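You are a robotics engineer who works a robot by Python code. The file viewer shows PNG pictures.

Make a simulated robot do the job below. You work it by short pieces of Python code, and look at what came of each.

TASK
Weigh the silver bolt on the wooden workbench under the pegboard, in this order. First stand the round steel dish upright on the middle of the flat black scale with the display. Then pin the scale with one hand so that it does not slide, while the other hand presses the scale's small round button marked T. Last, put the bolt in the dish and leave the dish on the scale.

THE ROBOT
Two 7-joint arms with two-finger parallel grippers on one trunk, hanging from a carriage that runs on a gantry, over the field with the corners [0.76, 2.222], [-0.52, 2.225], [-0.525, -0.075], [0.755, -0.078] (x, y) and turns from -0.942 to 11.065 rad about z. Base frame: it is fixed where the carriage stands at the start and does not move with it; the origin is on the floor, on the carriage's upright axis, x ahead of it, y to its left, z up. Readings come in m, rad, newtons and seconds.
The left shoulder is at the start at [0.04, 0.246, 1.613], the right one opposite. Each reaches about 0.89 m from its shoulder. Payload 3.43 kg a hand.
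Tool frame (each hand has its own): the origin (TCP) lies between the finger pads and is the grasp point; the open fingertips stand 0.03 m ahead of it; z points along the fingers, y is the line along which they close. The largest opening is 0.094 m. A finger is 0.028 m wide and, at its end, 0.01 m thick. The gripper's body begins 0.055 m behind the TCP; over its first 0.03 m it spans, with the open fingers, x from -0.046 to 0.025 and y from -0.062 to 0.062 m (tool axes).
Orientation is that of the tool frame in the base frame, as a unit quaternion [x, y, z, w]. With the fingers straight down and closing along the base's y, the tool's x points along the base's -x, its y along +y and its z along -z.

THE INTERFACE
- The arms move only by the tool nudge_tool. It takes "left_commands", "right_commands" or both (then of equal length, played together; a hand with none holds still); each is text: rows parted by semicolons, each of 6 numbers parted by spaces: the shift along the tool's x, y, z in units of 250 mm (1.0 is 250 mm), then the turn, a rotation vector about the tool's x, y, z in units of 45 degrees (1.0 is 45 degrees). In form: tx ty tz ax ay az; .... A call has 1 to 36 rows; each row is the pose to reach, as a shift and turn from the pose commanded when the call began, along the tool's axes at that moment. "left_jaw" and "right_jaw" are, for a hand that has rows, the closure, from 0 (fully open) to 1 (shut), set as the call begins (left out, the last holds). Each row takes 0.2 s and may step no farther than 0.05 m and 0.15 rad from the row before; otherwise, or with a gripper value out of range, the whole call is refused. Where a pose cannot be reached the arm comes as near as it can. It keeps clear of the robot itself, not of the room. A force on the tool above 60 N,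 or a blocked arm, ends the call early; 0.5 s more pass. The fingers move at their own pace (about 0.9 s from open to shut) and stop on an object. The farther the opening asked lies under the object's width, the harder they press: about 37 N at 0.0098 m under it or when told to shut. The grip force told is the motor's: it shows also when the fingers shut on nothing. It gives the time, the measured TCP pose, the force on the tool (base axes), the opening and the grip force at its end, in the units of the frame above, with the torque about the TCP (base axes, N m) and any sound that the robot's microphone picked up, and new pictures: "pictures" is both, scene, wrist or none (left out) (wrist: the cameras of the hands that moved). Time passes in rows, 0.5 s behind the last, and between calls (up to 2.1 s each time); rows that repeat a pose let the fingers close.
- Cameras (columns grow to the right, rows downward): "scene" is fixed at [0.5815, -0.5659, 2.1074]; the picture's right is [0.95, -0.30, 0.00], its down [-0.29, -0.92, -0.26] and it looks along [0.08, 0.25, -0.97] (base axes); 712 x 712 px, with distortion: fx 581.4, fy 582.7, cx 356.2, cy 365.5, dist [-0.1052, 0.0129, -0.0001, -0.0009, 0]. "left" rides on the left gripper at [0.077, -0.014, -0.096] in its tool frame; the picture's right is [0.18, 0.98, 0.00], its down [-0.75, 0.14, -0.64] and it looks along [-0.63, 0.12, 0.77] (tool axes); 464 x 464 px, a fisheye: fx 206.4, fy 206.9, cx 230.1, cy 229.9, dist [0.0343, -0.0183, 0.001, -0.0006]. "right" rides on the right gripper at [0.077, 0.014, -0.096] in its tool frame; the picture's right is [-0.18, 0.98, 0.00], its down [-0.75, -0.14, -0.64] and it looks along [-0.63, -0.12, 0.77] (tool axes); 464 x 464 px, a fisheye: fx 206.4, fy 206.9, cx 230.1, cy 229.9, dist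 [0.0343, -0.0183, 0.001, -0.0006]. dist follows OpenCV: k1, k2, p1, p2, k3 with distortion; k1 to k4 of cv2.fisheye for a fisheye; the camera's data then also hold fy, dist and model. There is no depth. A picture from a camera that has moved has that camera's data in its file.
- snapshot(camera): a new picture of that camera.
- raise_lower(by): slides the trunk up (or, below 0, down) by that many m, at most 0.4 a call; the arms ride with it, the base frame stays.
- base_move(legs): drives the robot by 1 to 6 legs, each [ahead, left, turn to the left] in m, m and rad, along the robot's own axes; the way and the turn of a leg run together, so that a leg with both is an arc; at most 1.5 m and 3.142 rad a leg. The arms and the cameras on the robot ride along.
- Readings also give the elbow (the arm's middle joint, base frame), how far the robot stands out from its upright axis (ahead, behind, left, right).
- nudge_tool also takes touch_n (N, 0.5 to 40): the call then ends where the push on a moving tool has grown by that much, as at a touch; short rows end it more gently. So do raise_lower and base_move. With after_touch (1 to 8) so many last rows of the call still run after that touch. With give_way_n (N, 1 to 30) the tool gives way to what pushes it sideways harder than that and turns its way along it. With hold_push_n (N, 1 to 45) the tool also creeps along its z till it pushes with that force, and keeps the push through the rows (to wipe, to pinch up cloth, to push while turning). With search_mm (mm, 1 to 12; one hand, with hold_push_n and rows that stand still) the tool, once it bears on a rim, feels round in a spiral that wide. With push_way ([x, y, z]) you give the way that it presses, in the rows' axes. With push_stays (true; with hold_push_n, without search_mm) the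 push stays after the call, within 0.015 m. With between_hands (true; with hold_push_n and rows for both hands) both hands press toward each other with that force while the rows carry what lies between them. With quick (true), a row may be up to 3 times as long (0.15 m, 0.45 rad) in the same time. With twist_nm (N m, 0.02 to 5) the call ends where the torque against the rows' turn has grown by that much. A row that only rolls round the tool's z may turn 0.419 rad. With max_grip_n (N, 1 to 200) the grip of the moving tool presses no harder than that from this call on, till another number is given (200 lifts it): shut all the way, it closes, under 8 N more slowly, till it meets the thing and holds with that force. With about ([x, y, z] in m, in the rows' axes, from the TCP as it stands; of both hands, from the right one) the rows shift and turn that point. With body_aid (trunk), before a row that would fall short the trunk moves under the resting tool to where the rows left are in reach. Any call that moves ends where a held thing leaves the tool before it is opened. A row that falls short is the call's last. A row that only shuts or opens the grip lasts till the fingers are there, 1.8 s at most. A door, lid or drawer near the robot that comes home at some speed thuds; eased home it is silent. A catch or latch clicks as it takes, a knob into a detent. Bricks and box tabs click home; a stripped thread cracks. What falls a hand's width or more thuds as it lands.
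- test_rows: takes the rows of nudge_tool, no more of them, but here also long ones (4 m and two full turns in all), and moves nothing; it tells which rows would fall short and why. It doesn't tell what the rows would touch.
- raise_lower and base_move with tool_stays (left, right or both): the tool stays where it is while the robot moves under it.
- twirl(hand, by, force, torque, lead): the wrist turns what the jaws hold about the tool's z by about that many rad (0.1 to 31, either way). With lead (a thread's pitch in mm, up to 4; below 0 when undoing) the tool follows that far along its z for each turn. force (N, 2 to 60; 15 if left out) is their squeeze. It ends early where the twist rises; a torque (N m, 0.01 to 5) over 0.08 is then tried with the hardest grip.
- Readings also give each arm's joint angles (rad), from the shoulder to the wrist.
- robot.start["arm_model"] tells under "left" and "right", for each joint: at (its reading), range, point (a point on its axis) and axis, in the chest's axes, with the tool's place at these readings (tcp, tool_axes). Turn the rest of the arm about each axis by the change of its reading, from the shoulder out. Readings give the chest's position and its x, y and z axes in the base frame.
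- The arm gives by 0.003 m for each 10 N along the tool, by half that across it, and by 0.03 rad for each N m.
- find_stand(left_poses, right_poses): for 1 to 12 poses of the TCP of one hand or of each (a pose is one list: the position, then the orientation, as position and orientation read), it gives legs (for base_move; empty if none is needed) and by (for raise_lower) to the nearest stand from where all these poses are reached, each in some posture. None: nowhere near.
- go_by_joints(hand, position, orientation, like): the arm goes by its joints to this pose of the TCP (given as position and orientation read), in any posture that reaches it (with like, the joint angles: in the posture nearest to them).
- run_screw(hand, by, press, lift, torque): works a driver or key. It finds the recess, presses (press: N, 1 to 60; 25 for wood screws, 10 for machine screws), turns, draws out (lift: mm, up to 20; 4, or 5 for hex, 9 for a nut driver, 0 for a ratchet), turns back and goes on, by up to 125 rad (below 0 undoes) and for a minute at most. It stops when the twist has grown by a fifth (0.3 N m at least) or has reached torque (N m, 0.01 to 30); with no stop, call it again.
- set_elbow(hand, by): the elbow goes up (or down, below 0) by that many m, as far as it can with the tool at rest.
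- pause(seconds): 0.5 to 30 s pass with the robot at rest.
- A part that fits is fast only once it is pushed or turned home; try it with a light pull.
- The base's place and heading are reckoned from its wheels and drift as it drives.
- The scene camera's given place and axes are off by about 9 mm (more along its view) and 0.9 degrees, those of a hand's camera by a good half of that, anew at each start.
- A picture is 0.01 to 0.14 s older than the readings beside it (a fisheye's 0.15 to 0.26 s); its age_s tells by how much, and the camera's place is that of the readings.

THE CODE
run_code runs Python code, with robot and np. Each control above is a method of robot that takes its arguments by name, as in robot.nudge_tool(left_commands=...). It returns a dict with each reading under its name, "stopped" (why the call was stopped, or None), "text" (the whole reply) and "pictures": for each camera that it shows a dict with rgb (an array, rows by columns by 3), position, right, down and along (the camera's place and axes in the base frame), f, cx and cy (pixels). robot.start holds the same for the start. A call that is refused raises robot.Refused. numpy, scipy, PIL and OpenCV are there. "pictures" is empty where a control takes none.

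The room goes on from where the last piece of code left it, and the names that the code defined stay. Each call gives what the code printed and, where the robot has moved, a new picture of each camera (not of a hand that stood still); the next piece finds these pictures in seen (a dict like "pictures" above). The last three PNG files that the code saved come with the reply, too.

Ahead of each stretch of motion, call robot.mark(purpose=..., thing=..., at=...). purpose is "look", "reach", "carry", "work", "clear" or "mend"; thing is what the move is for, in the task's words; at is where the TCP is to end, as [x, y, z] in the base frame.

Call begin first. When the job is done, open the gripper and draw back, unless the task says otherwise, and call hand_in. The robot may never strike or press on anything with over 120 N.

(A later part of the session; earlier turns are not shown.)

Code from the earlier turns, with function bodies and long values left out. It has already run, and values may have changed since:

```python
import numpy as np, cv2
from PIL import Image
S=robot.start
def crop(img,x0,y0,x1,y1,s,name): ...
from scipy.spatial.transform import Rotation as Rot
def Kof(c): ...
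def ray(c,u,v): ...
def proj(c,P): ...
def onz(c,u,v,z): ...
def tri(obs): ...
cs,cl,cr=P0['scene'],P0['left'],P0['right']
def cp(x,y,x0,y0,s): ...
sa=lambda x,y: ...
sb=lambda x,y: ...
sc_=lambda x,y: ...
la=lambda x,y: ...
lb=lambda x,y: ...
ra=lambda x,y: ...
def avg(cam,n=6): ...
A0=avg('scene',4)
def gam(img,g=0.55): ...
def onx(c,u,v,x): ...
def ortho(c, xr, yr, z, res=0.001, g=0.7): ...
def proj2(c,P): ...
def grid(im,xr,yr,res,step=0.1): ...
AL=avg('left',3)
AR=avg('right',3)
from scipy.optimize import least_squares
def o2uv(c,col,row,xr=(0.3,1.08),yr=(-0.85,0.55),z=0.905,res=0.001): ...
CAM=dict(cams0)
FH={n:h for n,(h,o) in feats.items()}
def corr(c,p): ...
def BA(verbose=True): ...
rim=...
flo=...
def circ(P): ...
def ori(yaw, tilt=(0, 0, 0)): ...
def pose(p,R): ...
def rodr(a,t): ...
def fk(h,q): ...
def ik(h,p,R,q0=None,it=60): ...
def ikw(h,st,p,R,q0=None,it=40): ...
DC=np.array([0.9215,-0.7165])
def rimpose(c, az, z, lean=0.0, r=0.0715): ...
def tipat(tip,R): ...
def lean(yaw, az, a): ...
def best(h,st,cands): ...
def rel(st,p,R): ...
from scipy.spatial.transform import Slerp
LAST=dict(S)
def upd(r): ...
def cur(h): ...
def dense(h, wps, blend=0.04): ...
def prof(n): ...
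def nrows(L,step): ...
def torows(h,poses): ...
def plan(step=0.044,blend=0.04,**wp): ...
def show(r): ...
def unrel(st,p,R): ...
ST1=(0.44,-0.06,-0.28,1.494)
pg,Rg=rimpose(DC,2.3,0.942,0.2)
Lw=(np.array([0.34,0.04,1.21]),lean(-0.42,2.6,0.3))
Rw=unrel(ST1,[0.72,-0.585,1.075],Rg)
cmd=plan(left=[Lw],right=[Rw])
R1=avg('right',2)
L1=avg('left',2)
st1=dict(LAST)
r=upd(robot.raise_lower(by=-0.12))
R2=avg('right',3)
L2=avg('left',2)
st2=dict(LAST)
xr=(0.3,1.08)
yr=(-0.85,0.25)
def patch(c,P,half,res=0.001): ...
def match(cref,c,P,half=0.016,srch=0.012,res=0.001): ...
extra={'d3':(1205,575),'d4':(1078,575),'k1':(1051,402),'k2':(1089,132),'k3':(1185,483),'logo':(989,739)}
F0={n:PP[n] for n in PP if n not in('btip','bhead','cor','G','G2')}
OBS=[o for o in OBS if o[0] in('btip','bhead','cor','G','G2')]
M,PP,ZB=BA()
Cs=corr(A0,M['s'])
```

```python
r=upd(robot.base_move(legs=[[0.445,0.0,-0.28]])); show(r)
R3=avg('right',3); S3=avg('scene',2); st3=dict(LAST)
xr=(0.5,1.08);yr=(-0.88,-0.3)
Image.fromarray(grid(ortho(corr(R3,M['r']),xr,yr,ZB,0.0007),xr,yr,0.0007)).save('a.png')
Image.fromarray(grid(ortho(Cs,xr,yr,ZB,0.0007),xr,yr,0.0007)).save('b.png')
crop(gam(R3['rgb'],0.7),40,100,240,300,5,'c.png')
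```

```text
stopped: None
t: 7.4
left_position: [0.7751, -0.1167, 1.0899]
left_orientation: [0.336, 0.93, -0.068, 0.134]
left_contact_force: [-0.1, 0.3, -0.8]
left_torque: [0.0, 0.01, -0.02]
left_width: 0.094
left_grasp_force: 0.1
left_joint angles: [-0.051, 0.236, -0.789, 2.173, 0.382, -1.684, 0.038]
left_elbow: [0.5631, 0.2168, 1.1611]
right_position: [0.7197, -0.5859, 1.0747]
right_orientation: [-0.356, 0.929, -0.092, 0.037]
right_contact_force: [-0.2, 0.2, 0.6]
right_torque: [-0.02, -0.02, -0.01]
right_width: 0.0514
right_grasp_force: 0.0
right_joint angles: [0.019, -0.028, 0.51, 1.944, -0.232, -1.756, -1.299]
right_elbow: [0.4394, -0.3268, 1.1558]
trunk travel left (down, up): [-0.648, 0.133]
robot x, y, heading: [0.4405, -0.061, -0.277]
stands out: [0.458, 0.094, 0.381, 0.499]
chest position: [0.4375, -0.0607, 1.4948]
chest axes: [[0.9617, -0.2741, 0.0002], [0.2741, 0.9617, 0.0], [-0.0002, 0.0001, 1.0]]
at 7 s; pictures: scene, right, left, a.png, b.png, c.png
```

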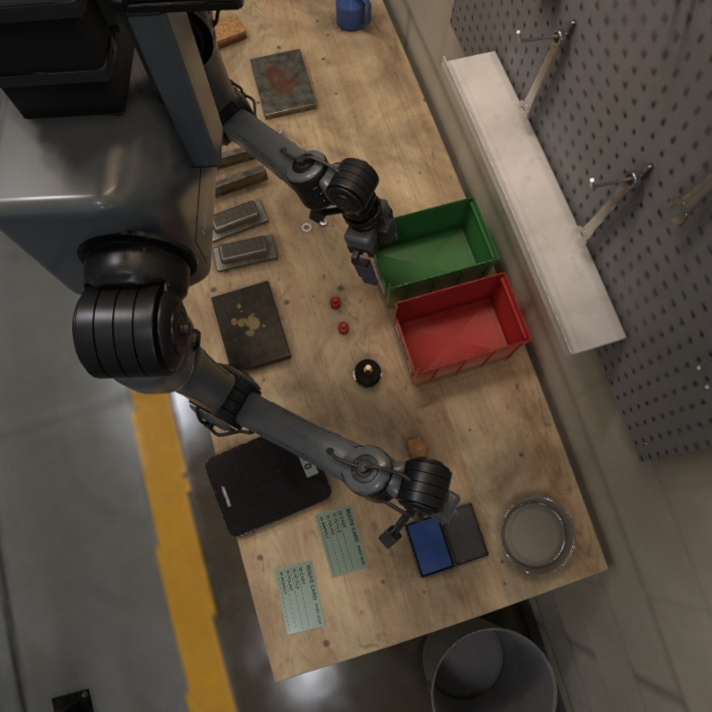

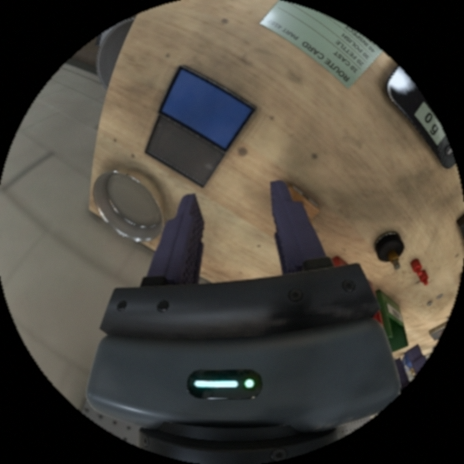

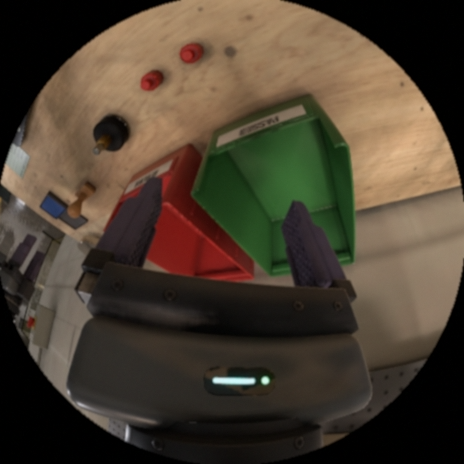

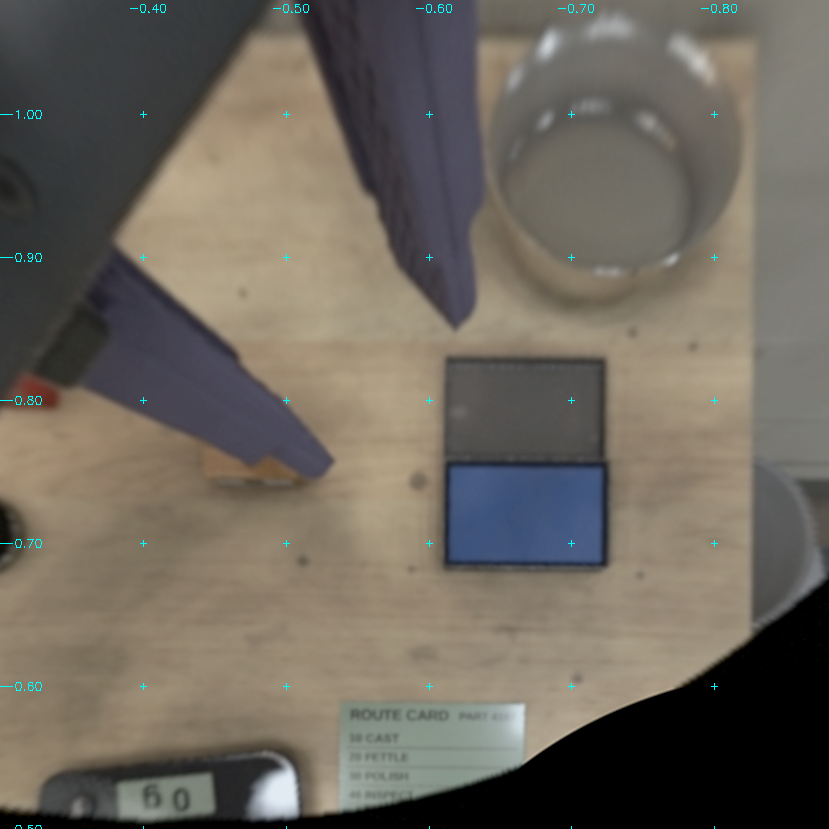

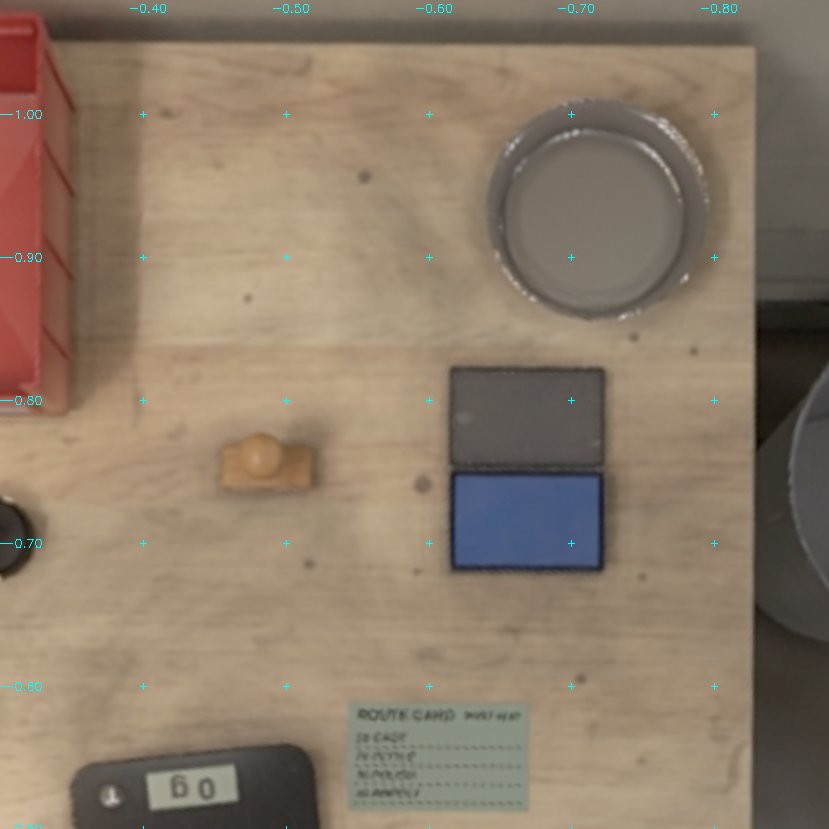

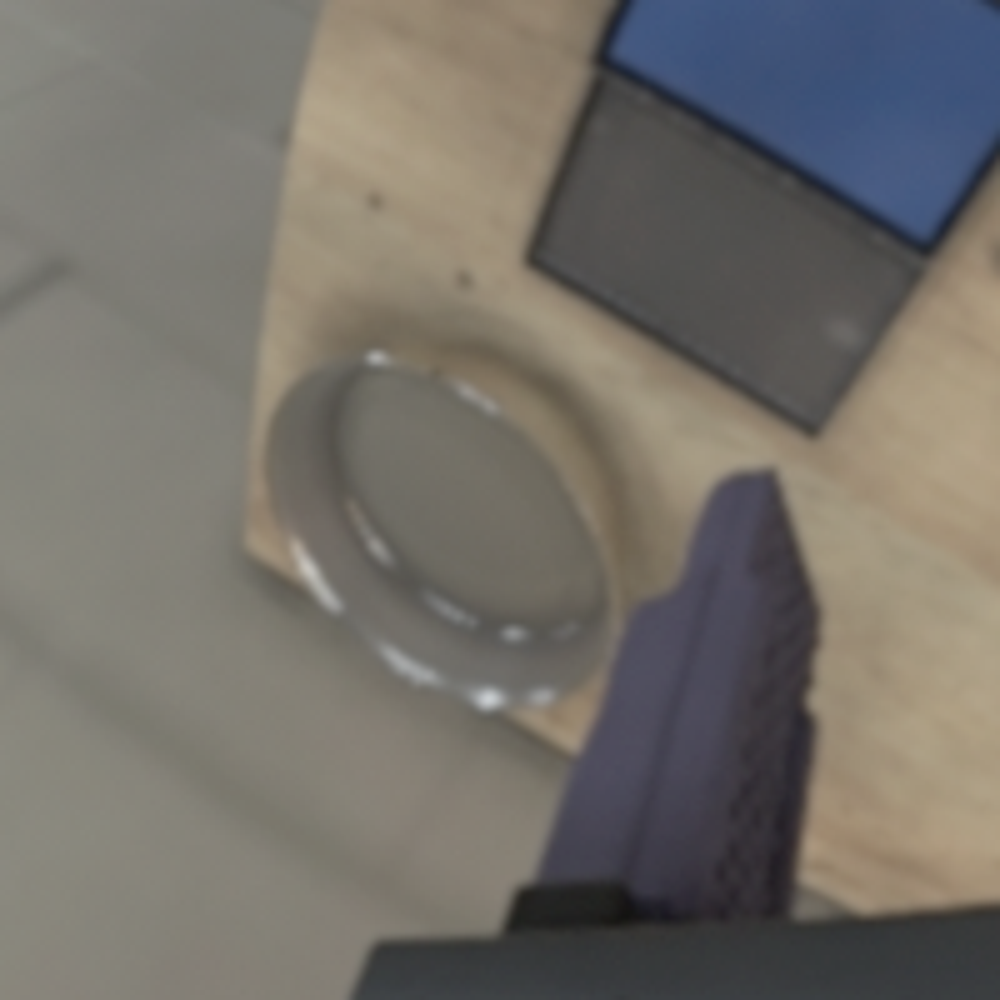

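```python
C3=corr(R3,M['r'])
rim3=[(375,356),(310,372),(272,420),(268,480),(295,552),(335,606),(410,668),(488,703),(545,700),(595,665),(613,610),(592,530),(545,455),(480,398)]
for h in (0.035,0.04,0.045,0.05):
    print(h,circ(np.array([onz(Cs,*cp(x,y,480,470,7),ZB+h) for x,y in rim])),circ(np.array([onz(C3,*cp(x,y,40,100,5),ZB+h) for x,y in rim3])))
for P in (onz(Cs,*cp(154,638,480,470,7),ZB),onz(Cs,*cp(172,795,480,470,7),ZB),PP['H'],PP['k1']):
    Q,s=match(Cs,C3,P,half=0.01,srch=0.01); print(P,Q-P,s)
flo3=[(345,395),(340,460),(375,545),(440,610),(515,640),(580,632)]
print('floor',circ(np.array([onz(Cs,*cp(x,y,480,470,7),ZB+0.006) for x,y in flo])),circ(np.array([onz(C3,*cp(x,y,40,100,5),ZB+0.006) for x,y in flo3])))
```

```text
0.035 (array([ 0.9234, -0.7145]), np.float64(0.07560318482262068)) (array([ 0.9323, -0.7146]), np.float64(0.07604569389262657))
0.04 (array([ 0.9219, -0.7139]), np.float64(0.07527889499060661)) (array([ 0.9261, -0.7124]), np.float64(0.07443751592473943))
0.045 (array([ 0.9205, -0.7132]), np.float64(0.07495460515859105)) (array([ 0.9199, -0.7103]), np.float64(0.072829337956872))
0.05 (array([ 0.919 , -0.7126]), np.float64(0.07463031532656805)) (array([ 0.9137, -0.7081]), np.float64(0.07122115998898353))
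[ 0.8443 -0.7426  0.899 ] [0.0027 0.0009 0.    ] 0.958359
[ 0.8344 -0.7851  0.899 ] [0.0033 0.0008 0.    ] 0.960027
[ 0.7423 -0.5946  0.8989] [0.0022 0.0029 0.    ] 0.97911364
[ 0.6861 -0.5162  0.899 ] [0.0022 0.0044 0.    ] 0.9644536
floor (array([ 0.9245, -0.7148]), np.float64(0.06370268505625494)) (array([ 0.9334, -0.712 ]), np.float64(0.06642079186272944))
at 7 s; pictures: none, as the robot has not moved
```

```python
DC=np.array([0.925,-0.712])
pg,Rg=rimpose(DC,2.3,0.943,0.2,r=0.0735)
zg=Rg.as_matrix()[:,2]
cmd=plan(step=0.04,blend=0.03,right=[(pg-0.075*zg,Rg),(pg,Rg)])
t=robot.test_rows(**cmd)['text']; print(t,cmd['right_commands'].count(';')+1)
if 'every row' in t:
    robot.mark(purpose="reach",thing="round steel dish",at=[float(a) for a in pg])
    r=upd(robot.nudge_tool(**cmd,right_jaw=0.6)); show(r); print(pg)
    R4=avg('right',2); crop(gam(R4['rgb'],0.7),40,40,400,330,3,'a.png')
```

```text
every row is in reach 8
stopped: None
t: 9.5
left_position: [0.7755, -0.1164, 1.0896]
left_orientation: [0.336, 0.93, -0.068, 0.134]
left_contact_force: [-0.6, 0.9, -0.3]
left_torque: [0.02, 0.0, 0.01]
left_width: 0.094
left_grasp_force: 0.1
left_joint angles: [-0.051, 0.237, -0.789, 2.173, 0.382, -1.684, 0.038]
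left_elbow: [0.5631, 0.2168, 1.1611]
right_position: [0.8769, -0.6578, 0.9447]
right_orientation: [-0.358, 0.928, -0.093, 0.037]
right_contact_force: [0.3, 1.9, 3.3]
right_torque: [-0.02, -0.08, 0.16]
right_width: 0.0382
right_grasp_force: 2.6
right_joint angles: [0.473, 0.234, 0.22, 0.904, -0.154, -1.218, -1.157]
right_elbow: [0.5546, -0.439, 1.2189]
right joints allow a turn about the tool's z of: [6.283, -4.189]
trunk travel left (down, up): [-0.648, 0.133]
robot x, y, heading: [0.4409, -0.0611, -0.277]
stands out: [0.629, 0.094, 0.381, 0.525]
chest position: [0.4379, -0.0606, 1.4948]
chest axes: [[0.9617, -0.2741, 0.0001], [0.2741, 0.9617, 0.0002], [-0.0002, -0.0001, 1.0]]
[ 0.876  -0.6572  0.943 ]
at 9 s; pictures: scene, right, a.png
```

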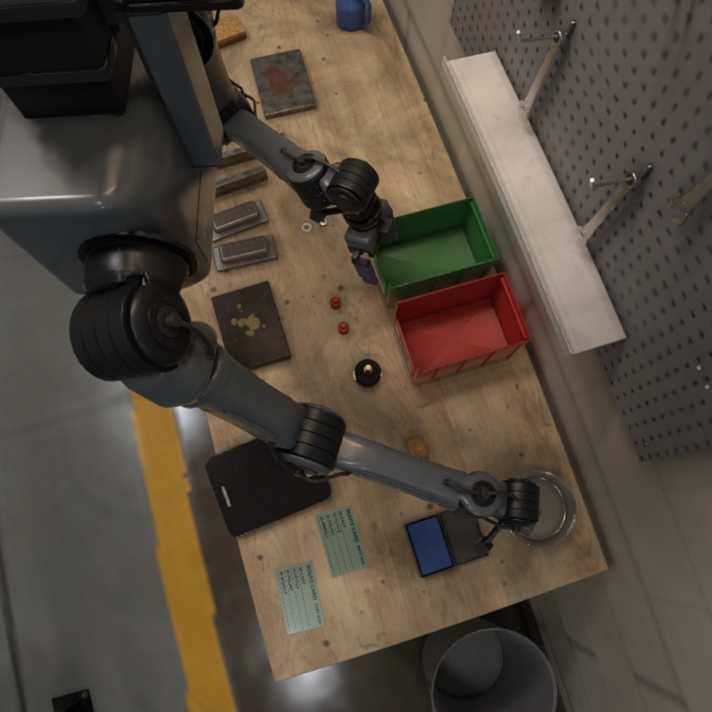

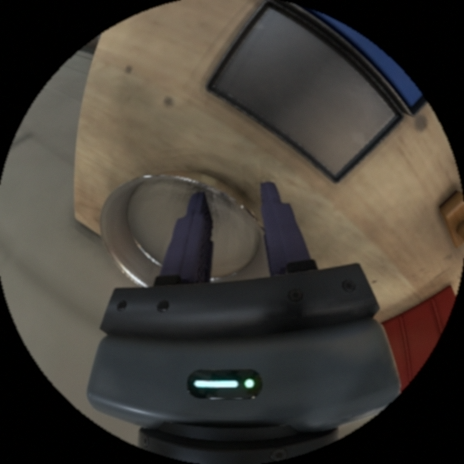

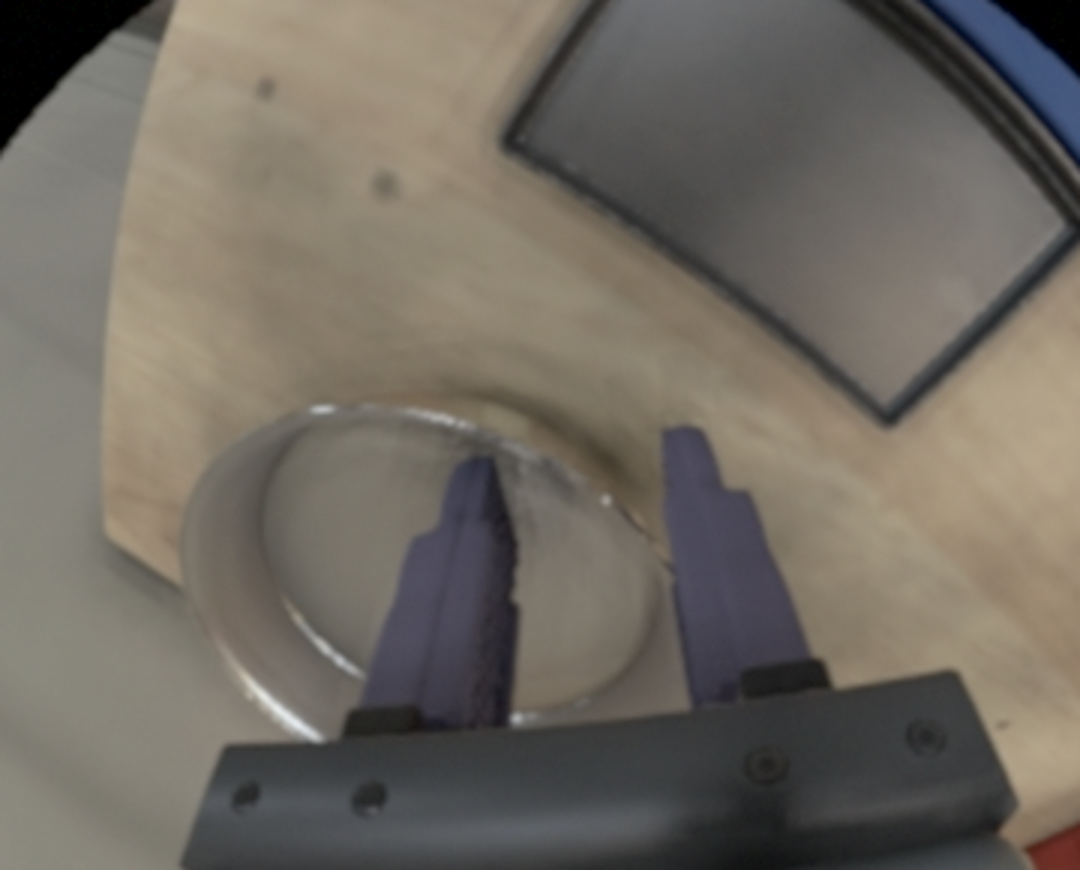

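```python
S4=avg('scene',3); R4=avg('right',4)
crop(gam(S4['rgb'],0.7),470,440,610,600,6,'a.png')
C4=corr(R4,M['r'])
xr=(0.78,1.08);yr=(-0.84,-0.5)
Image.fromarray(np.hstack([grid(ortho(C4,xr,yr,ZB,0.0005),xr,yr,0.0005,0.05),grid(ortho(corr(S4,M['s']),xr,yr,ZB,0.0005),xr,yr,0.0005,0.05)])).save('b.png')
crop(gam(R4['rgb'],0.7),90,150,320,310,5,'c.png')
rim4=[(320,408),(250,437),(200,490),(182,560),(205,640),(255,700),(320,740),(400,410),(470,430),(540,462),(607,499),(668,565)]
for h in (0.035,0.041,0.05):
    Pq=np.array([onz(C4,*cp(x,y,40,40,3),ZB+h) for x,y in rim4]); c,rr=circ(Pq); print(h,c,rr,np.round((np.linalg.norm(Pq[:,:2]-c,axis=1)-rr)*1000,1))
```

```text
0.035 [ 0.9588 -0.6629] 0.09017614143881275 [ 0.5 -2.  -3.3 -0.8  4.1  4.1 -5.7  0.9  0.4  0.1  1.4 -0.1]
0.041 [ 0.9496 -0.664 ] 0.08508749944656827 [ 0.5 -1.9 -3.1 -0.8  3.8  3.8 -5.3  0.9  0.4  0.1  1.3 -0.1]
0.05 [ 0.9358 -0.6656] 0.07745453645818334 [ 0.5 -1.7 -2.9 -0.7  3.5  3.5 -4.9  0.8  0.4  0.1  1.2 -0.1]
at 9 s; pictures: a.png, b.png, c.png
```

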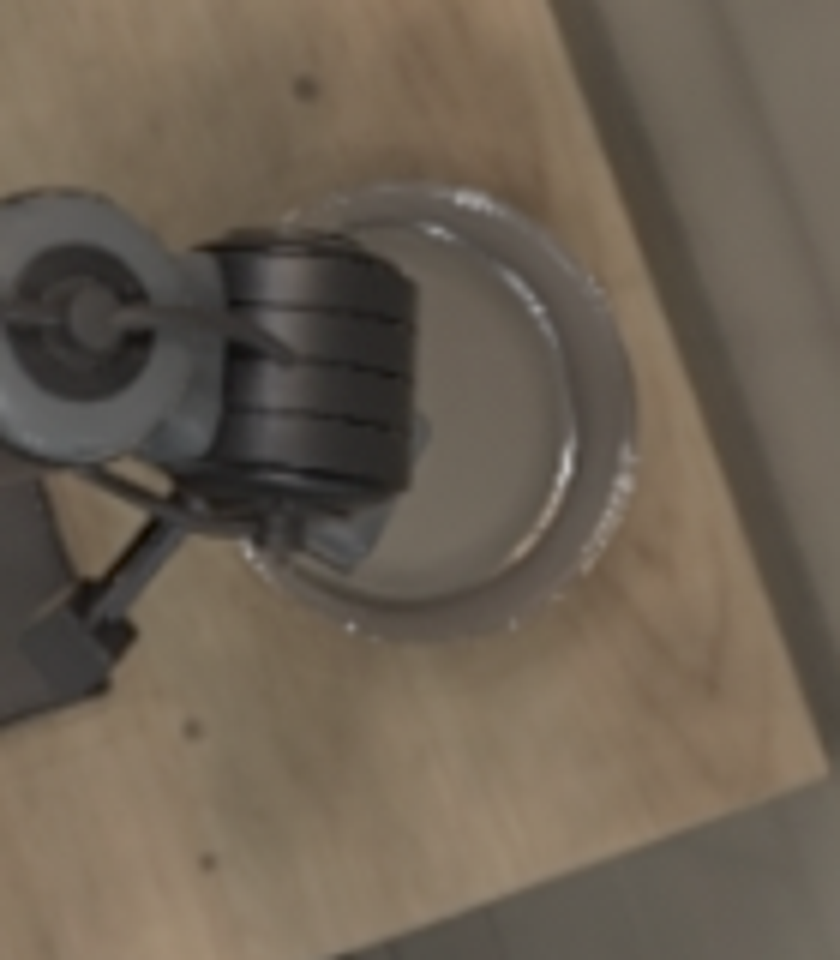

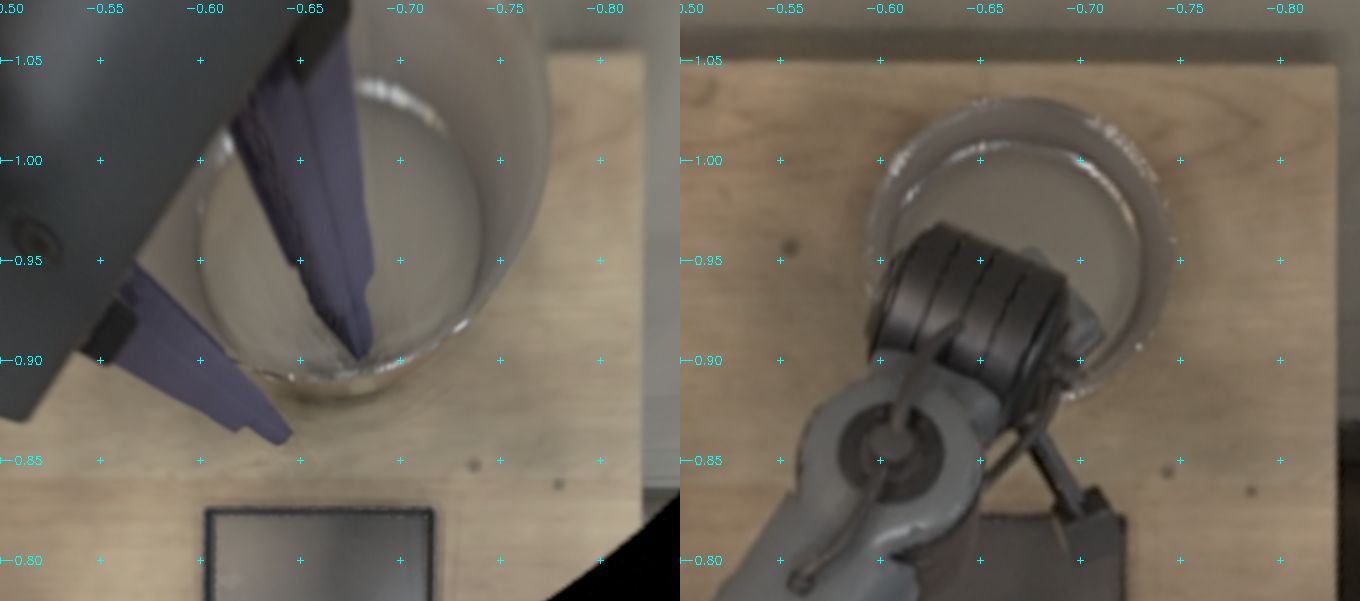

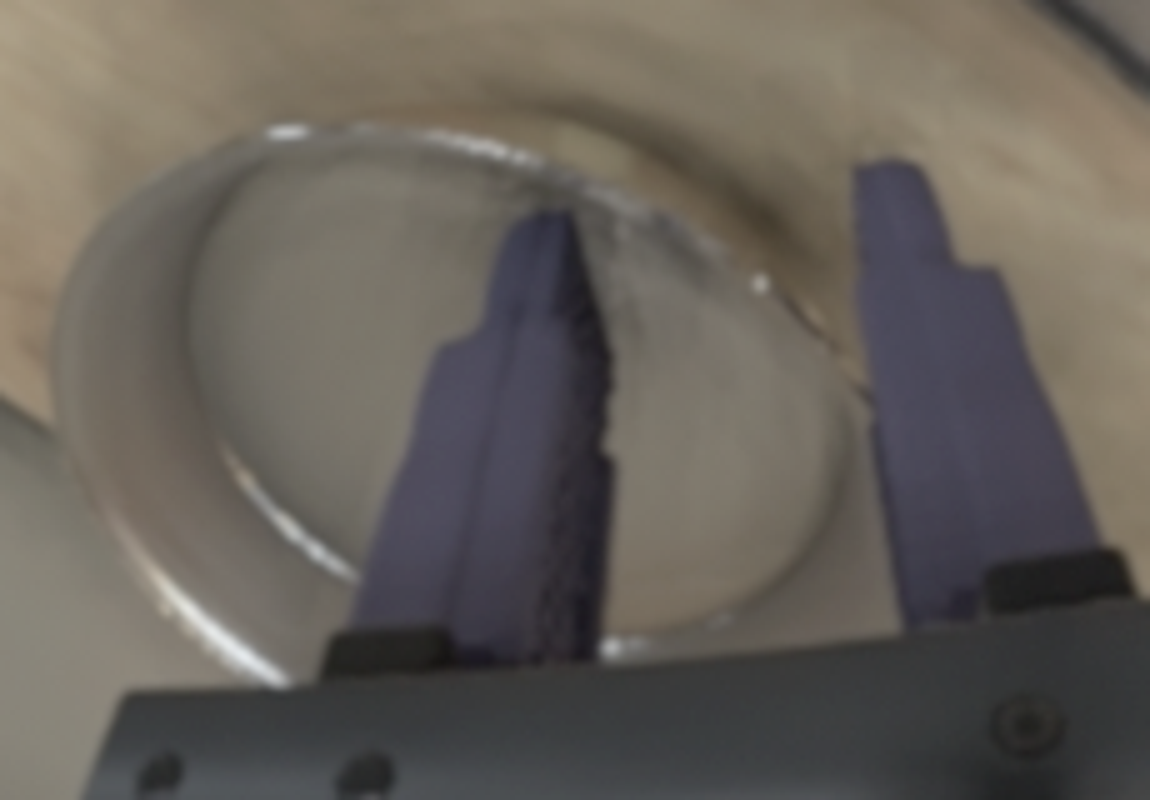

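```python
def fitrim(views,c0,r0=0.0745,fixr=0.001):
    def res(x):
        n=np.array([x[3],x[4],1.]);n/=np.linalg.norm(n); out=[]
        for c,pts,sh in views:
            for u,v in pts:
                o,d=ray(c,u,v); o=o+sh; P=o+d*((x[:3]-o)@n)/(d@n); out.append((np.linalg.norm(P-x[:3])-x[5])/0.001)
        out.append((x[5]-r0)/fixr); return out
    s=least_squares(res,np.r_[c0,0,0,r0]); return s.x,np.round(s.fun,1)
rim4=[cp(x,y,90,150,5) for x,y in [(287,128),(180,160),(95,235),(53,340),(65,440),(115,545),(190,630),(280,688),(390,124),(490,146),(600,188),(690,235),(762,283),(830,343),(868,392)]]
rimS=[cp(x,y,470,440,6) for x,y in [(290,217),(350,188),(420,180),(480,195),(560,238),(605,295),(637,400),(630,490),(590,570),(515,626),(430,643),(352,628),(280,590),(243,548)]]
Cs4=corr(S4,M['s'])
print(fitrim([(C4,rim4,np.zeros(3))],[0.94,-0.665,0.945]))
print(fitrim([(C4,rim4,np.zeros(3)),(Cs4,rimS,np.array([0.002,0.007,0]))],[0.94,-0.665,0.945]))
pT,RT=cur('right')
im=cv2.resize(gam(R4['rgb'],0.7)[150:310,90:320],None,fx=5,fy=5,interpolation=cv2.INTER_CUBIC)
for sy in (-1,1):
  for z in (0.03,0.0):
    for sx in (-1,1):
        u,v=proj(C4,pT+RT.apply([0.014*sx,0.0191*sy,z]))[0]; cv2.circle(im,(int((u-90+.5)*5),int((v-150+.5)*5)),4,(255,0,0) if sx>0 else (0,255,0),-1)
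Image.fromarray(im).save('a.png')
# bench height from the two hand views
for a,b in (((464,279),(386,185)),((375,202),(265,88))):
    print(tri([(C3,*cp(*a,40,100,5)),(C4,*cp(*b,40,40,3))]))
```

```text
(array([ 0.9371, -0.6683,  0.9441, -0.0595,  0.059 ,  0.0744]), array([ 0.6,  0.5, -0.3, -0.3, -0.7,  0.2,  1.4, -1. ,  0.7, -0.2, -0.8,
       -0.8, -0.3,  0.4,  0.6, -0.1]))
(array([ 0.9409, -0.6611,  0.942 , -0.0666,  0.0815,  0.0765]), array([ 5.6,  6.3,  5.8,  5.1,  3.2,  1.9,  0.9, -3. ,  4.7,  2.7,  0.7,
       -0.5, -1.2, -1.7, -2.4, -0.4,  1.3,  2.3,  1.6,  2.4,  0.7, -2.4,
       -3.3, -3.5, -4.3, -5.1, -5.7, -4.7, -5.3,  2. ]))
(array([ 0.8467, -0.7395,  0.8993]), [0.0028, 0.0028])
(array([ 0.8399, -0.785 ,  0.8945]), [0.0021, 0.0021])
at 9 s; pictures: a.png
```

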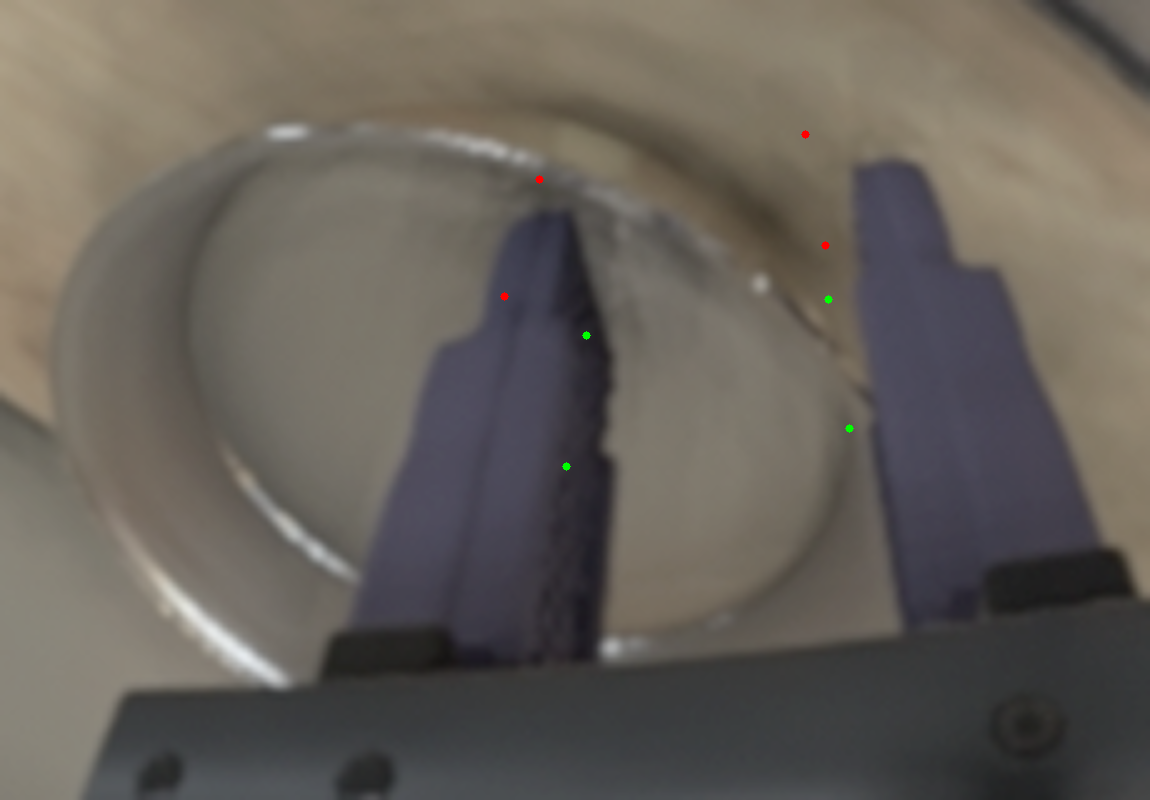

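```python
def tile(items,s,name,g=0.55,cols=4):
    T=[]
    for img,u,v,hw in items:
        t=cv2.resize(gam(img,g)[v-hw:v+hw,u-hw:u+hw],None,fx=s,fy=s,interpolation=cv2.INTER_CUBIC).copy()
        for k in range(-hw,hw):
            if (u+k)%10==0: x=int((k+hw+.5)*s); cv2.line(t,(x,0),(x,8),(0,255,255),1); cv2.putText(t,str(u+k),(x-12,20),0,0.4,(0,255,255),1)
            if (v+k)%10==0: y=int((k+hw+.5)*s); cv2.line(t,(0,y),(8,y),(0,255,255),1); cv2.putText(t,str(v+k),(10,y+4),0,0.4,(0,255,255),1)
        T.append(t)
    while len(T)%cols: T.append(T[0]*0)
    Image.fromarray(np.vstack([np.hstack(T[i:i+cols]) for i in range(0,len(T),cols)])).save(name)
tile([(R3['rgb'],190,205,20),(R3['rgb'],280,192,20),(R4['rgb'],200,202,20),(R4['rgb'],268,192,20),
      (AR['rgb'],162,210,20),(AR['rgb'],310,188,20),(L1['rgb'],154,188,20),(L2['rgb'],298,210,20)],8,'a.png')
tile([(R3['rgb'],122,305,16),(R3['rgb'],163,306,16),(R3['rgb'],296,296,16),(R3['rgb'],349,285,16),
      (L2['rgb'],118,286,16),(L2['rgb'],170,296,16),(L2['rgb'],298,306,16),(L2['rgb'],337,306,16)],10,'b.png',g=0.4)
```

```text
at 9 s; pictures: a.png, b.png
```

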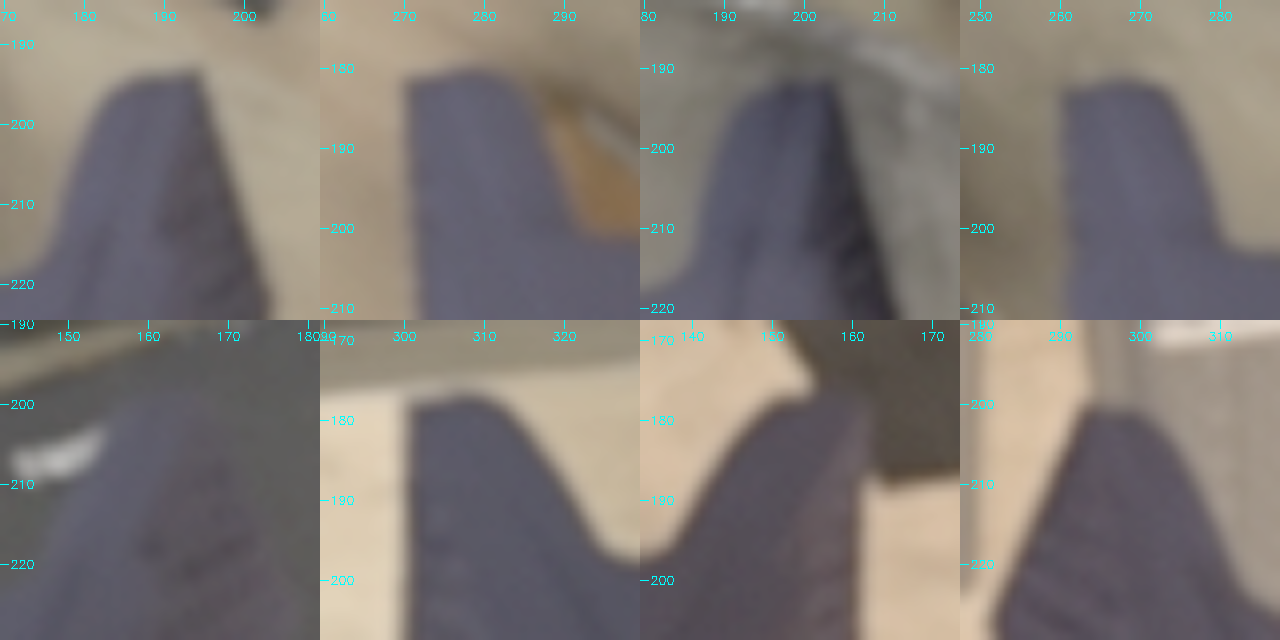

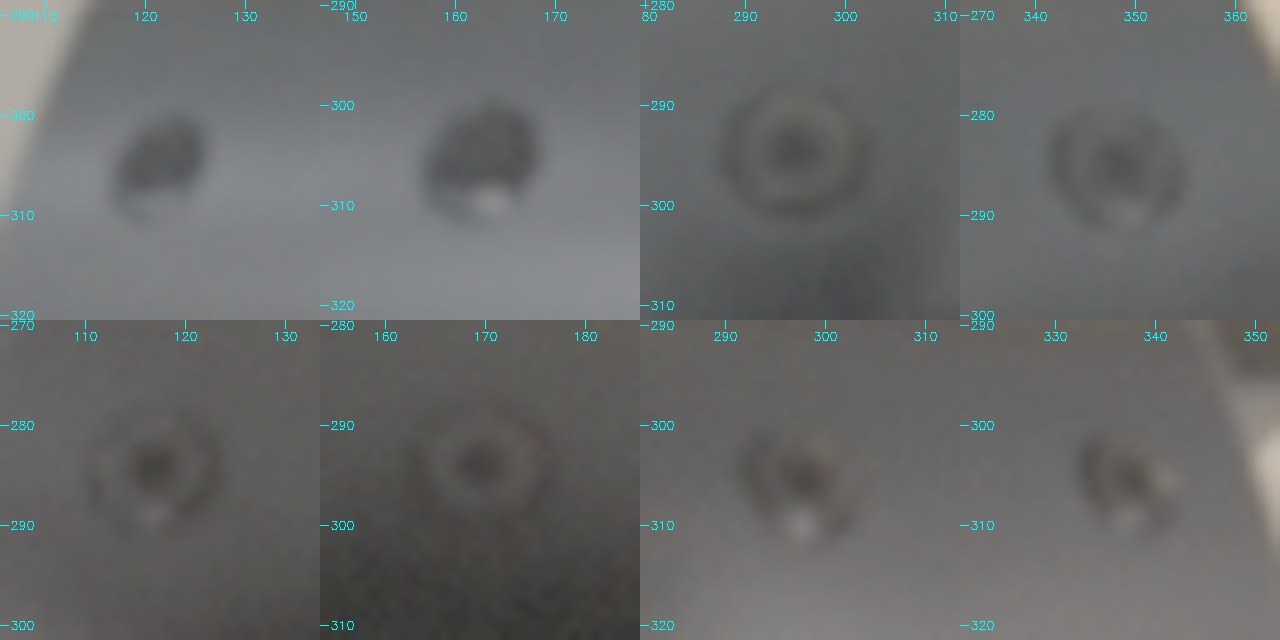

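```python
def toolcam(h):
    s=1 if h=='r' else -1
    al=np.array([-0.6305,-0.1184*s,0.7671]); ri=np.array([-0.1846*s,0.9828,0]); dn=np.cross(al,ri)
    c={k:cr[k] for k in('f','fy','cx','cy','dist','model')}; c.update(position=np.array([0.077,0.014*s,-0.096]),right=ri,down=dn,along=al); return c
TC={h:toolcam(h) for h in 'lr'}
for nm,c,stt,h in (('R0',AR,S,'right'),('R2',R2,st2,'right'),('R3',R3,st3,'right'),('R4',R4,LAST,'right'),('L0',AL,S,'left'),('L2',L2,st2,'left')):
    Rr=Rot.from_quat(stt[h+'_orientation']); print(nm,Rr.inv().apply(c['position']-np.array(stt[h+'_position'])),Rr.inv().apply(c['along']),Rr.inv().apply(c['right']))
TIP=[('r',-0.0257,194.6,193.2),('r',0.0257,269.8,181.6),('r',-0.0191,203.8,191.5),('r',0.0191,259.9,182.6),('r',0.047,300.2,177.4),('l',-0.047,162,176.5),('l',0.047,292.8,199.8)]
SCR=[('r',0,-1,121.3,305.2),('r',1,-1,162.7,305.6),('r',1,1,295,294.3),('r',0,1,348.3,285),('l',0,-1,117,284.3),('l',1,-1,169.7,294),('l',1,1,297.2,305.7),('l',0,1,337.3,305.6)]
def toolres(Mx,g):
    r=[]
    for h,y,u,v in TIP: r+=list((proj(corr(TC[h],Mx[h]),np.array([g[0],y+np.sign(y)*g[1],0.03]))[0]-[u,v])/0.5)
    for h,i,s,u,v in SCR: r+=list((proj(corr(TC[h],Mx[h]),np.array([g[2],s*g[3+i],g[5]]))[0]-[u,v])/0.5)
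    r+=[(g[0]-0.012)/0.003,g[1]/0.001,(g[2]-0.022)/0.006,(g[5]+0.06)/0.005]
    return r
sg=np.array([.003]*3+[.006]*3)
f=lambda x:np.r_[toolres({'l':x[:6],'r':x[6:12]},x[12:]),x[:6]/sg,x[6:12]/sg]
s=least_squares(f,np.r_[np.zeros(12),0.012,0,0.02,0.045,0.025,-0.06],x_scale=0.01); print(s.x.reshape(3,6)); print(np.round(s.fun,1))
```

```text
R0 [ 0.0768  0.0152 -0.0946] [-0.6295 -0.1187  0.7679] [-0.1846  0.9828  0.0006]
R2 [ 0.0775  0.015  -0.0956] [-0.6333 -0.1183  0.7648] [-0.1839  0.9829 -0.0003]
R3 [ 0.0761  0.0153 -0.0955] [-0.6286 -0.1178  0.7687] [-0.1839  0.9829  0.0003]
R4 [ 0.0754  0.0166 -0.0957] [-0.6326 -0.1195  0.7653] [-0.1843  0.9829  0.001 ]
L0 [ 0.0763 -0.0156 -0.0964] [-0.6314  0.1194  0.7663] [ 0.1847  0.9828 -0.001 ]
L2 [ 0.0751 -0.0161 -0.0974] [-0.6303  0.1171  0.7674] [0.1827 0.9832 0.    ]
[[ 0.0009 -0.0008 -0.0006 -0.0043  0.0082 -0.0042]
 [-0.0023  0.0002  0.0012  0.0031 -0.0009 -0.0074]
 [ 0.0114  0.0004  0.0221  0.0385  0.0211 -0.0629]]
[ 0.4 -0.2 -0.2 -0.6  0.1 -0.1  0.3  0.1 -0.2  0.2 -0.1  1.3  0.8 -0.8
 -0.   0.6  0.   0.2 -0.2  0.3 -0.2 -0.7 -0.1 -0.2 -0.1 -0.1  0.2 -0.2
 -0.2  0.3 -0.2  0.4  0.  -0.6  0.3 -0.3 -0.2 -0.7  1.4 -0.7 -0.8  0.1
  0.4  0.5 -0.2 -1.2]
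at 9 s; pictures: none, as the robot has not moved
```

```python
def viatool(c,stt,h):
    p=np.array(stt[h+'_position']); Rr=Rot.from_quat(stt[h+'_orientation']); t=TC[h[0]]; d=dict(c)
    # average the two noisy readings of the same pose
    B=np.stack([c['right'],c['down'],c['along']],1); Bt=np.stack([t['right'],t['down'],t['along']],1)
    R2_=Rot.from_matrix(B@Bt.T); p2=np.array(c['position'])-R2_.apply([0.0764,0.0155*(1 if h=='right' else -1),-0.0958])
    Rm=Rot.concatenate([Rr,R2_]).mean(); pm=(p+p2)/2
    d['position']=pm+Rm.apply(t['position']); d['right'],d['down'],d['along']=(Rm.as_matrix()@Bt).T; d['tcp']=pm; d['R']=Rm; return d
st4=dict(LAST)
CAM=dict(s=A0,l=viatool(AL,S,'left'),r=viatool(AR,S,'right'),r1=viatool(R1,st1,'right'),r2=viatool(R2,st2,'right'),l1=viatool(L1,st1,'left'),l2=viatool(L2,st2,'left'),r3=viatool(R3,st3,'right'),r4=viatool(R4,st4,'right'))
STAND={'r3':1,'r4':1}
def addfeat(n,P,keys,half=0.012,h=0,thr=0.85):
    got=[]
    for k in keys:
        c=camc(k); uv=proj(c,P)[0]
        if np.hypot(uv[0]-230,uv[1]-230)>222: continue
        Q,sc2=match(Cs,c,P,half=half,srch=0.012)
        if sc2>thr and np.linalg.norm(Q-P)<0.011: OBS.append((n,k,k[0],*proj(c,Q)[0],0.5)); got.append((k,np.round((Q-P)[:2]*1000).tolist()))
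    if got and n not in FH: FH[n]=h; OBS.append((n,'s','s',*proj2(Cs,P)[0],0.4))
    print(n,got)
def moved(c,w,ctr):
    Rw_=Rot.from_rotvec(w[3:]).as_matrix(); d=dict(c); d['position']=ctr+Rw_@(c['position']-ctr)+w[:3]
    for a in('right','down','along'): d[a]=Rw_@c[a]
    return d
DR={};NZ={}
CTR={1:np.array([0.44,-0.06,0])}
def camc(k,world=True,Mx=None,DRx=None,NZx=None):
    Mx=Mx or M; DRx=DR if DRx is None else DRx; NZx=NZ if NZx is None else NZx
    c=corr(CAM[k],Mx[k[0]])
    if k in NZx: c=moved(c,NZx[k],c['position'])
    if world and STAND.get(k) in DRx:
        d=DRx[STAND[k]]; c=moved(c,np.array([d[0],d[1],0,0,0,d[2]]),CTR[STAND[k]])
    return c
for n,P in (('m1',onz(Cs,*cp(154,638,480,470,7),ZB)),('m2',onz(Cs,*cp(172,795,480,470,7),ZB)),('m3',np.array([0.871,-0.473,ZB]))): addfeat(n,P,['r3','r4','r1'],half=0.01)
for n in('H','k1','k3','d1','d2'): addfeat(n,PP[n],['r3','r4'])
def BA2():
    global M,PP,ZB,DR,NZ,Cs,GG
    names=list(FH); hk=sorted({o[1] for o in OBS if o[1]!='s'}); sts=sorted(set(STAND[k] for k in hk if k in STAND))
    x0=list(np.r_[M['s'],M['l'],M['r']])+[ZB]+[0.0114,0.0004,0.0221,0.0385,0.0211,-0.0629]
    for s_ in sts: x0+=list(DR.get(s_,np.zeros(3)))
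    for k in hk: x0+=list(NZ.get(k,np.zeros(6)))
    i0=len(x0)
    for n in names:
        o=[o for o in OBS if o[0]==n][0]; x0+=list(PP[n] if n in PP else onz(camc(o[1]),o[3],o[4],ZB))
    by={k:[o for o in OBS if o[1]==k and o[0] in FH] for k in ['s']+hk}; idx={n:i for i,n in enumerate(names)}
    def un(x):
        return {k:x[6*i:6*i+6] for i,k in enumerate('slr')},{s_:x[25+3*i:28+3*i] for i,s_ in enumerate(sts)},{k:x[25+3*len(sts)+6*i:31+3*len(sts)+6*i] for i,k in enumerate(hk)},x[i0:].reshape(-1,3)
    def res(x):
        Mx,D,N,P=un(x); r=[Mx['s']/[.005,.005,.009,.009,.009,.009],Mx['l']/sg,Mx['r']/sg,toolres(Mx,x[19:25])]
        r+=[d/[0.006,0.006,0.008] for d in D.values()]+[n/[.0008,.0008,.0008,.0015,.0015,.0015] for n in N.values()]
        r.append([(P[idx[n],2]-x[18]-FH[n])/0.0005 for n in names if FH[n] is not None])
        for k,ob in by.items():
            a=np.array([o[3:6] for o in ob]); r.append(((proj2(camc(k,True,Mx,D,N),P[[idx[o[0]] for o in ob]])-a[:,:2])/a[:,2:]).ravel())
        return np.concatenate(r)
    sol=least_squares(res,np.array(x0),loss='soft_l1',f_scale=2,x_scale=0.01)
    M,DR,NZ,P=un(sol.x); PP={n:P[idx[n]] for n in names}; ZB=sol.x[18]; Cs=corr(A0,M['s'])
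    print('cost',sol.cost,len(sol.fun),'max',np.abs(sol.fun).max(),'bench',ZB); print(M); print('drift',DR)
    for n in names:
        if FH[n] is None: print(n,PP[n])
BA2(); print(NZ)
print('before',fitrim([(camc('r3'),[cp(x,y,40,100,5) for x,y in rim3],np.zeros(3)),(Cs,[cp(x,y,480,470,7) for x,y in rim],np.zeros(3))],[0.92,-0.71,0.94],fixr=0.01))
print('now',fitrim([(camc('r4'),rim4,np.zeros(3)),(Cs,rimS,np.zeros(3))],[0.94,-0.665,0.945]))
print('now, hand frame',fitrim([(camc('r4',False),rim4,np.zeros(3))],[0.94,-0.665,0.945]))
```

```text
m1 [('r3', [4.0, -1.0]), ('r4', [4.0, 4.0]), ('r1', [0.0, -2.0])]
m2 [('r3', [4.0, -1.0]), ('r1', [1.0, -0.0])]
m3 [('r3', [5.0, 3.0])]
H [('r3', [3.0, 2.0])]
k1 [('r3', [3.0, 3.0])]
k3 [('r3', [1.0, 2.0])]
d1 [('r3', [1.0, 4.0])]
d2 []
cost 34.192002809800854 321 max 2.0494183267683184 bench 0.8983699137110198
{'s': array([ 0.0031,  0.0072,  0.0113, -0.0068,  0.0095, -0.0058]), 'l': array([ 0.0006, -0.0014, -0.0021, -0.0017,  0.0119, -0.0048]), 'r': array([-0.0024, -0.0007, -0.0003,  0.0018, -0.0014, -0.0092])}
drift {1: array([-0.003 , -0.0017,  0.0017])}
T [ 0.5266 -0.3833  0.9194]
disp [ 0.5326 -0.4387  0.9162]
btip [0.631  0.3294 0.9062]
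bhead [0.6834 0.326  0.9121]
logo [ 0.3577 -0.4602  0.9152]
{'l': array([-0.0002,  0.0001, -0.0002, -0.0001,  0.0004, -0.0001]), 'l1': array([ 0.0001,  0.0003, -0.0003,  0.0004,  0.0003,  0.0014]), 'l2': array([-0.0004,  0.0001,  0.0002, -0.0002,  0.    , -0.0009]), 'r': array([ 0.0014,  0.0003,  0.0001, -0.0005, -0.0015,  0.0015]), 'r1': array([-0.0011,  0.0002,  0.0003, -0.    ,  0.0004, -0.0019]), 'r2': array([ 0.0003, -0.0008,  0.0005, -0.0008, -0.0003, -0.0001]), 'r3': array([ 0.0001,  0.0009, -0.0008,  0.0009,  0.0001,  0.0009]), 'r4': array([-0.0002, -0.0009,  0.0002, -0.0004,  0.    , -0.0002])}
before (array([ 0.9251, -0.713 ,  0.9389,  0.0133, -0.0131,  0.0748]), array([-0.4, -1.5, -0.6,  0.6,  0.4, -0.5, -0.9,  1.3, -0.9, -1.8, -0.5,
       -0.5,  0.5, -0.1,  1.2,  0.5, -0. ,  0.6,  1.7,  0.4, -0.6,  0.4,
       -0.2,  0.5,  0.8, -0.4,  0. ]))
now (array([ 0.9427, -0.6675,  0.9375, -0.0787,  0.0861,  0.0765]), array([ 5.7,  6.6,  6.1,  5.3,  3.3,  1.8,  0.8, -2.9,  4.7,  2.7,  0.7,
       -0.6, -1.2, -1.7, -2.2, -0.4,  1.3,  2.4,  1.7,  2.4,  0.6, -2.5,
       -3.4, -3.6, -4.3, -5.2, -5.8, -4.9, -5.5,  2. ]))
now, hand frame (array([ 0.9399, -0.6738,  0.9406, -0.0645,  0.0582,  0.0744]), array([ 0.6,  0.5, -0.3, -0.3, -0.7,  0.2,  1.4, -1. ,  0.7, -0.2, -0.8,
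       -0.8, -0.3,  0.4,  0.6, -0.1]))
at 9 s; pictures: none, as the robot has not moved
```

```python
print(S4['age_s'],R4['age_s'])
r=upd(robot.pause(seconds=0.5)); show(r)
S5=avg('scene',3); R5=avg('right',3); st5=dict(LAST)
crop(gam(S5['rgb'],0.7),470,440,610,600,6,'a.png')
crop(gam(R5['rgb'],0.7),90,150,320,310,5,'c.png')
CAM['r5']=viatool(R5,st5,'right'); STAND['r5']=1
xr=(0.78,1.08);yr=(-0.84,-0.5)
Image.fromarray(np.hstack([grid(ortho(camc('r5'),xr,yr,ZB,0.0005),xr,yr,0.0005,0.05),grid(ortho(corr(S5,M['s']),xr,yr,ZB,0.0005),xr,yr,0.0005,0.05)])).save('b.png')
```

```text
0.07 0.245
stopped: None
t: 10.0
left_position: [0.7749, -0.1174, 1.09]
left_orientation: [0.336, 0.93, -0.068, 0.135]
left_contact_force: [-0.4, -0.4, 0.1]
left_mean force: [0.12, 0.0, 0.35]
left_torque: [0.03, 0.0, -0.02]
left_width: 0.094
left_grasp_force: 0.1
left_joint angles: [-0.051, 0.236, -0.789, 2.173, 0.382, -1.684, 0.038]
left_elbow: [0.5631, 0.2168, 1.1611]
right_position: [0.8775, -0.6577, 0.9446]
right_orientation: [-0.359, 0.928, -0.094, 0.038]
right_contact_force: [1.6, 2.8, 2.8]
right_mean force: [0.18, 2.3, 3.9]
right_torque: [-0.04, -0.08, 0.13]
right_width: 0.0382
right_grasp_force: 1.9
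right_joint angles: [0.471, 0.234, 0.22, 0.904, -0.155, -1.215, -1.157]
right_elbow: [0.5546, -0.439, 1.2189]
trunk travel left (down, up): [-0.648, 0.133]
robot x, y, heading: [0.4409, -0.0611, -0.277]
stands out: [0.629, 0.094, 0.381, 0.525]
chest position: [0.4382, -0.0608, 1.4955]
chest axes: [[0.9617, -0.2741, 0.0004], [0.2741, 0.9617, 0.0001], [-0.0004, 0.0, 1.0]]
at 10 s; pictures: scene, a.png, c.png, b.png
```

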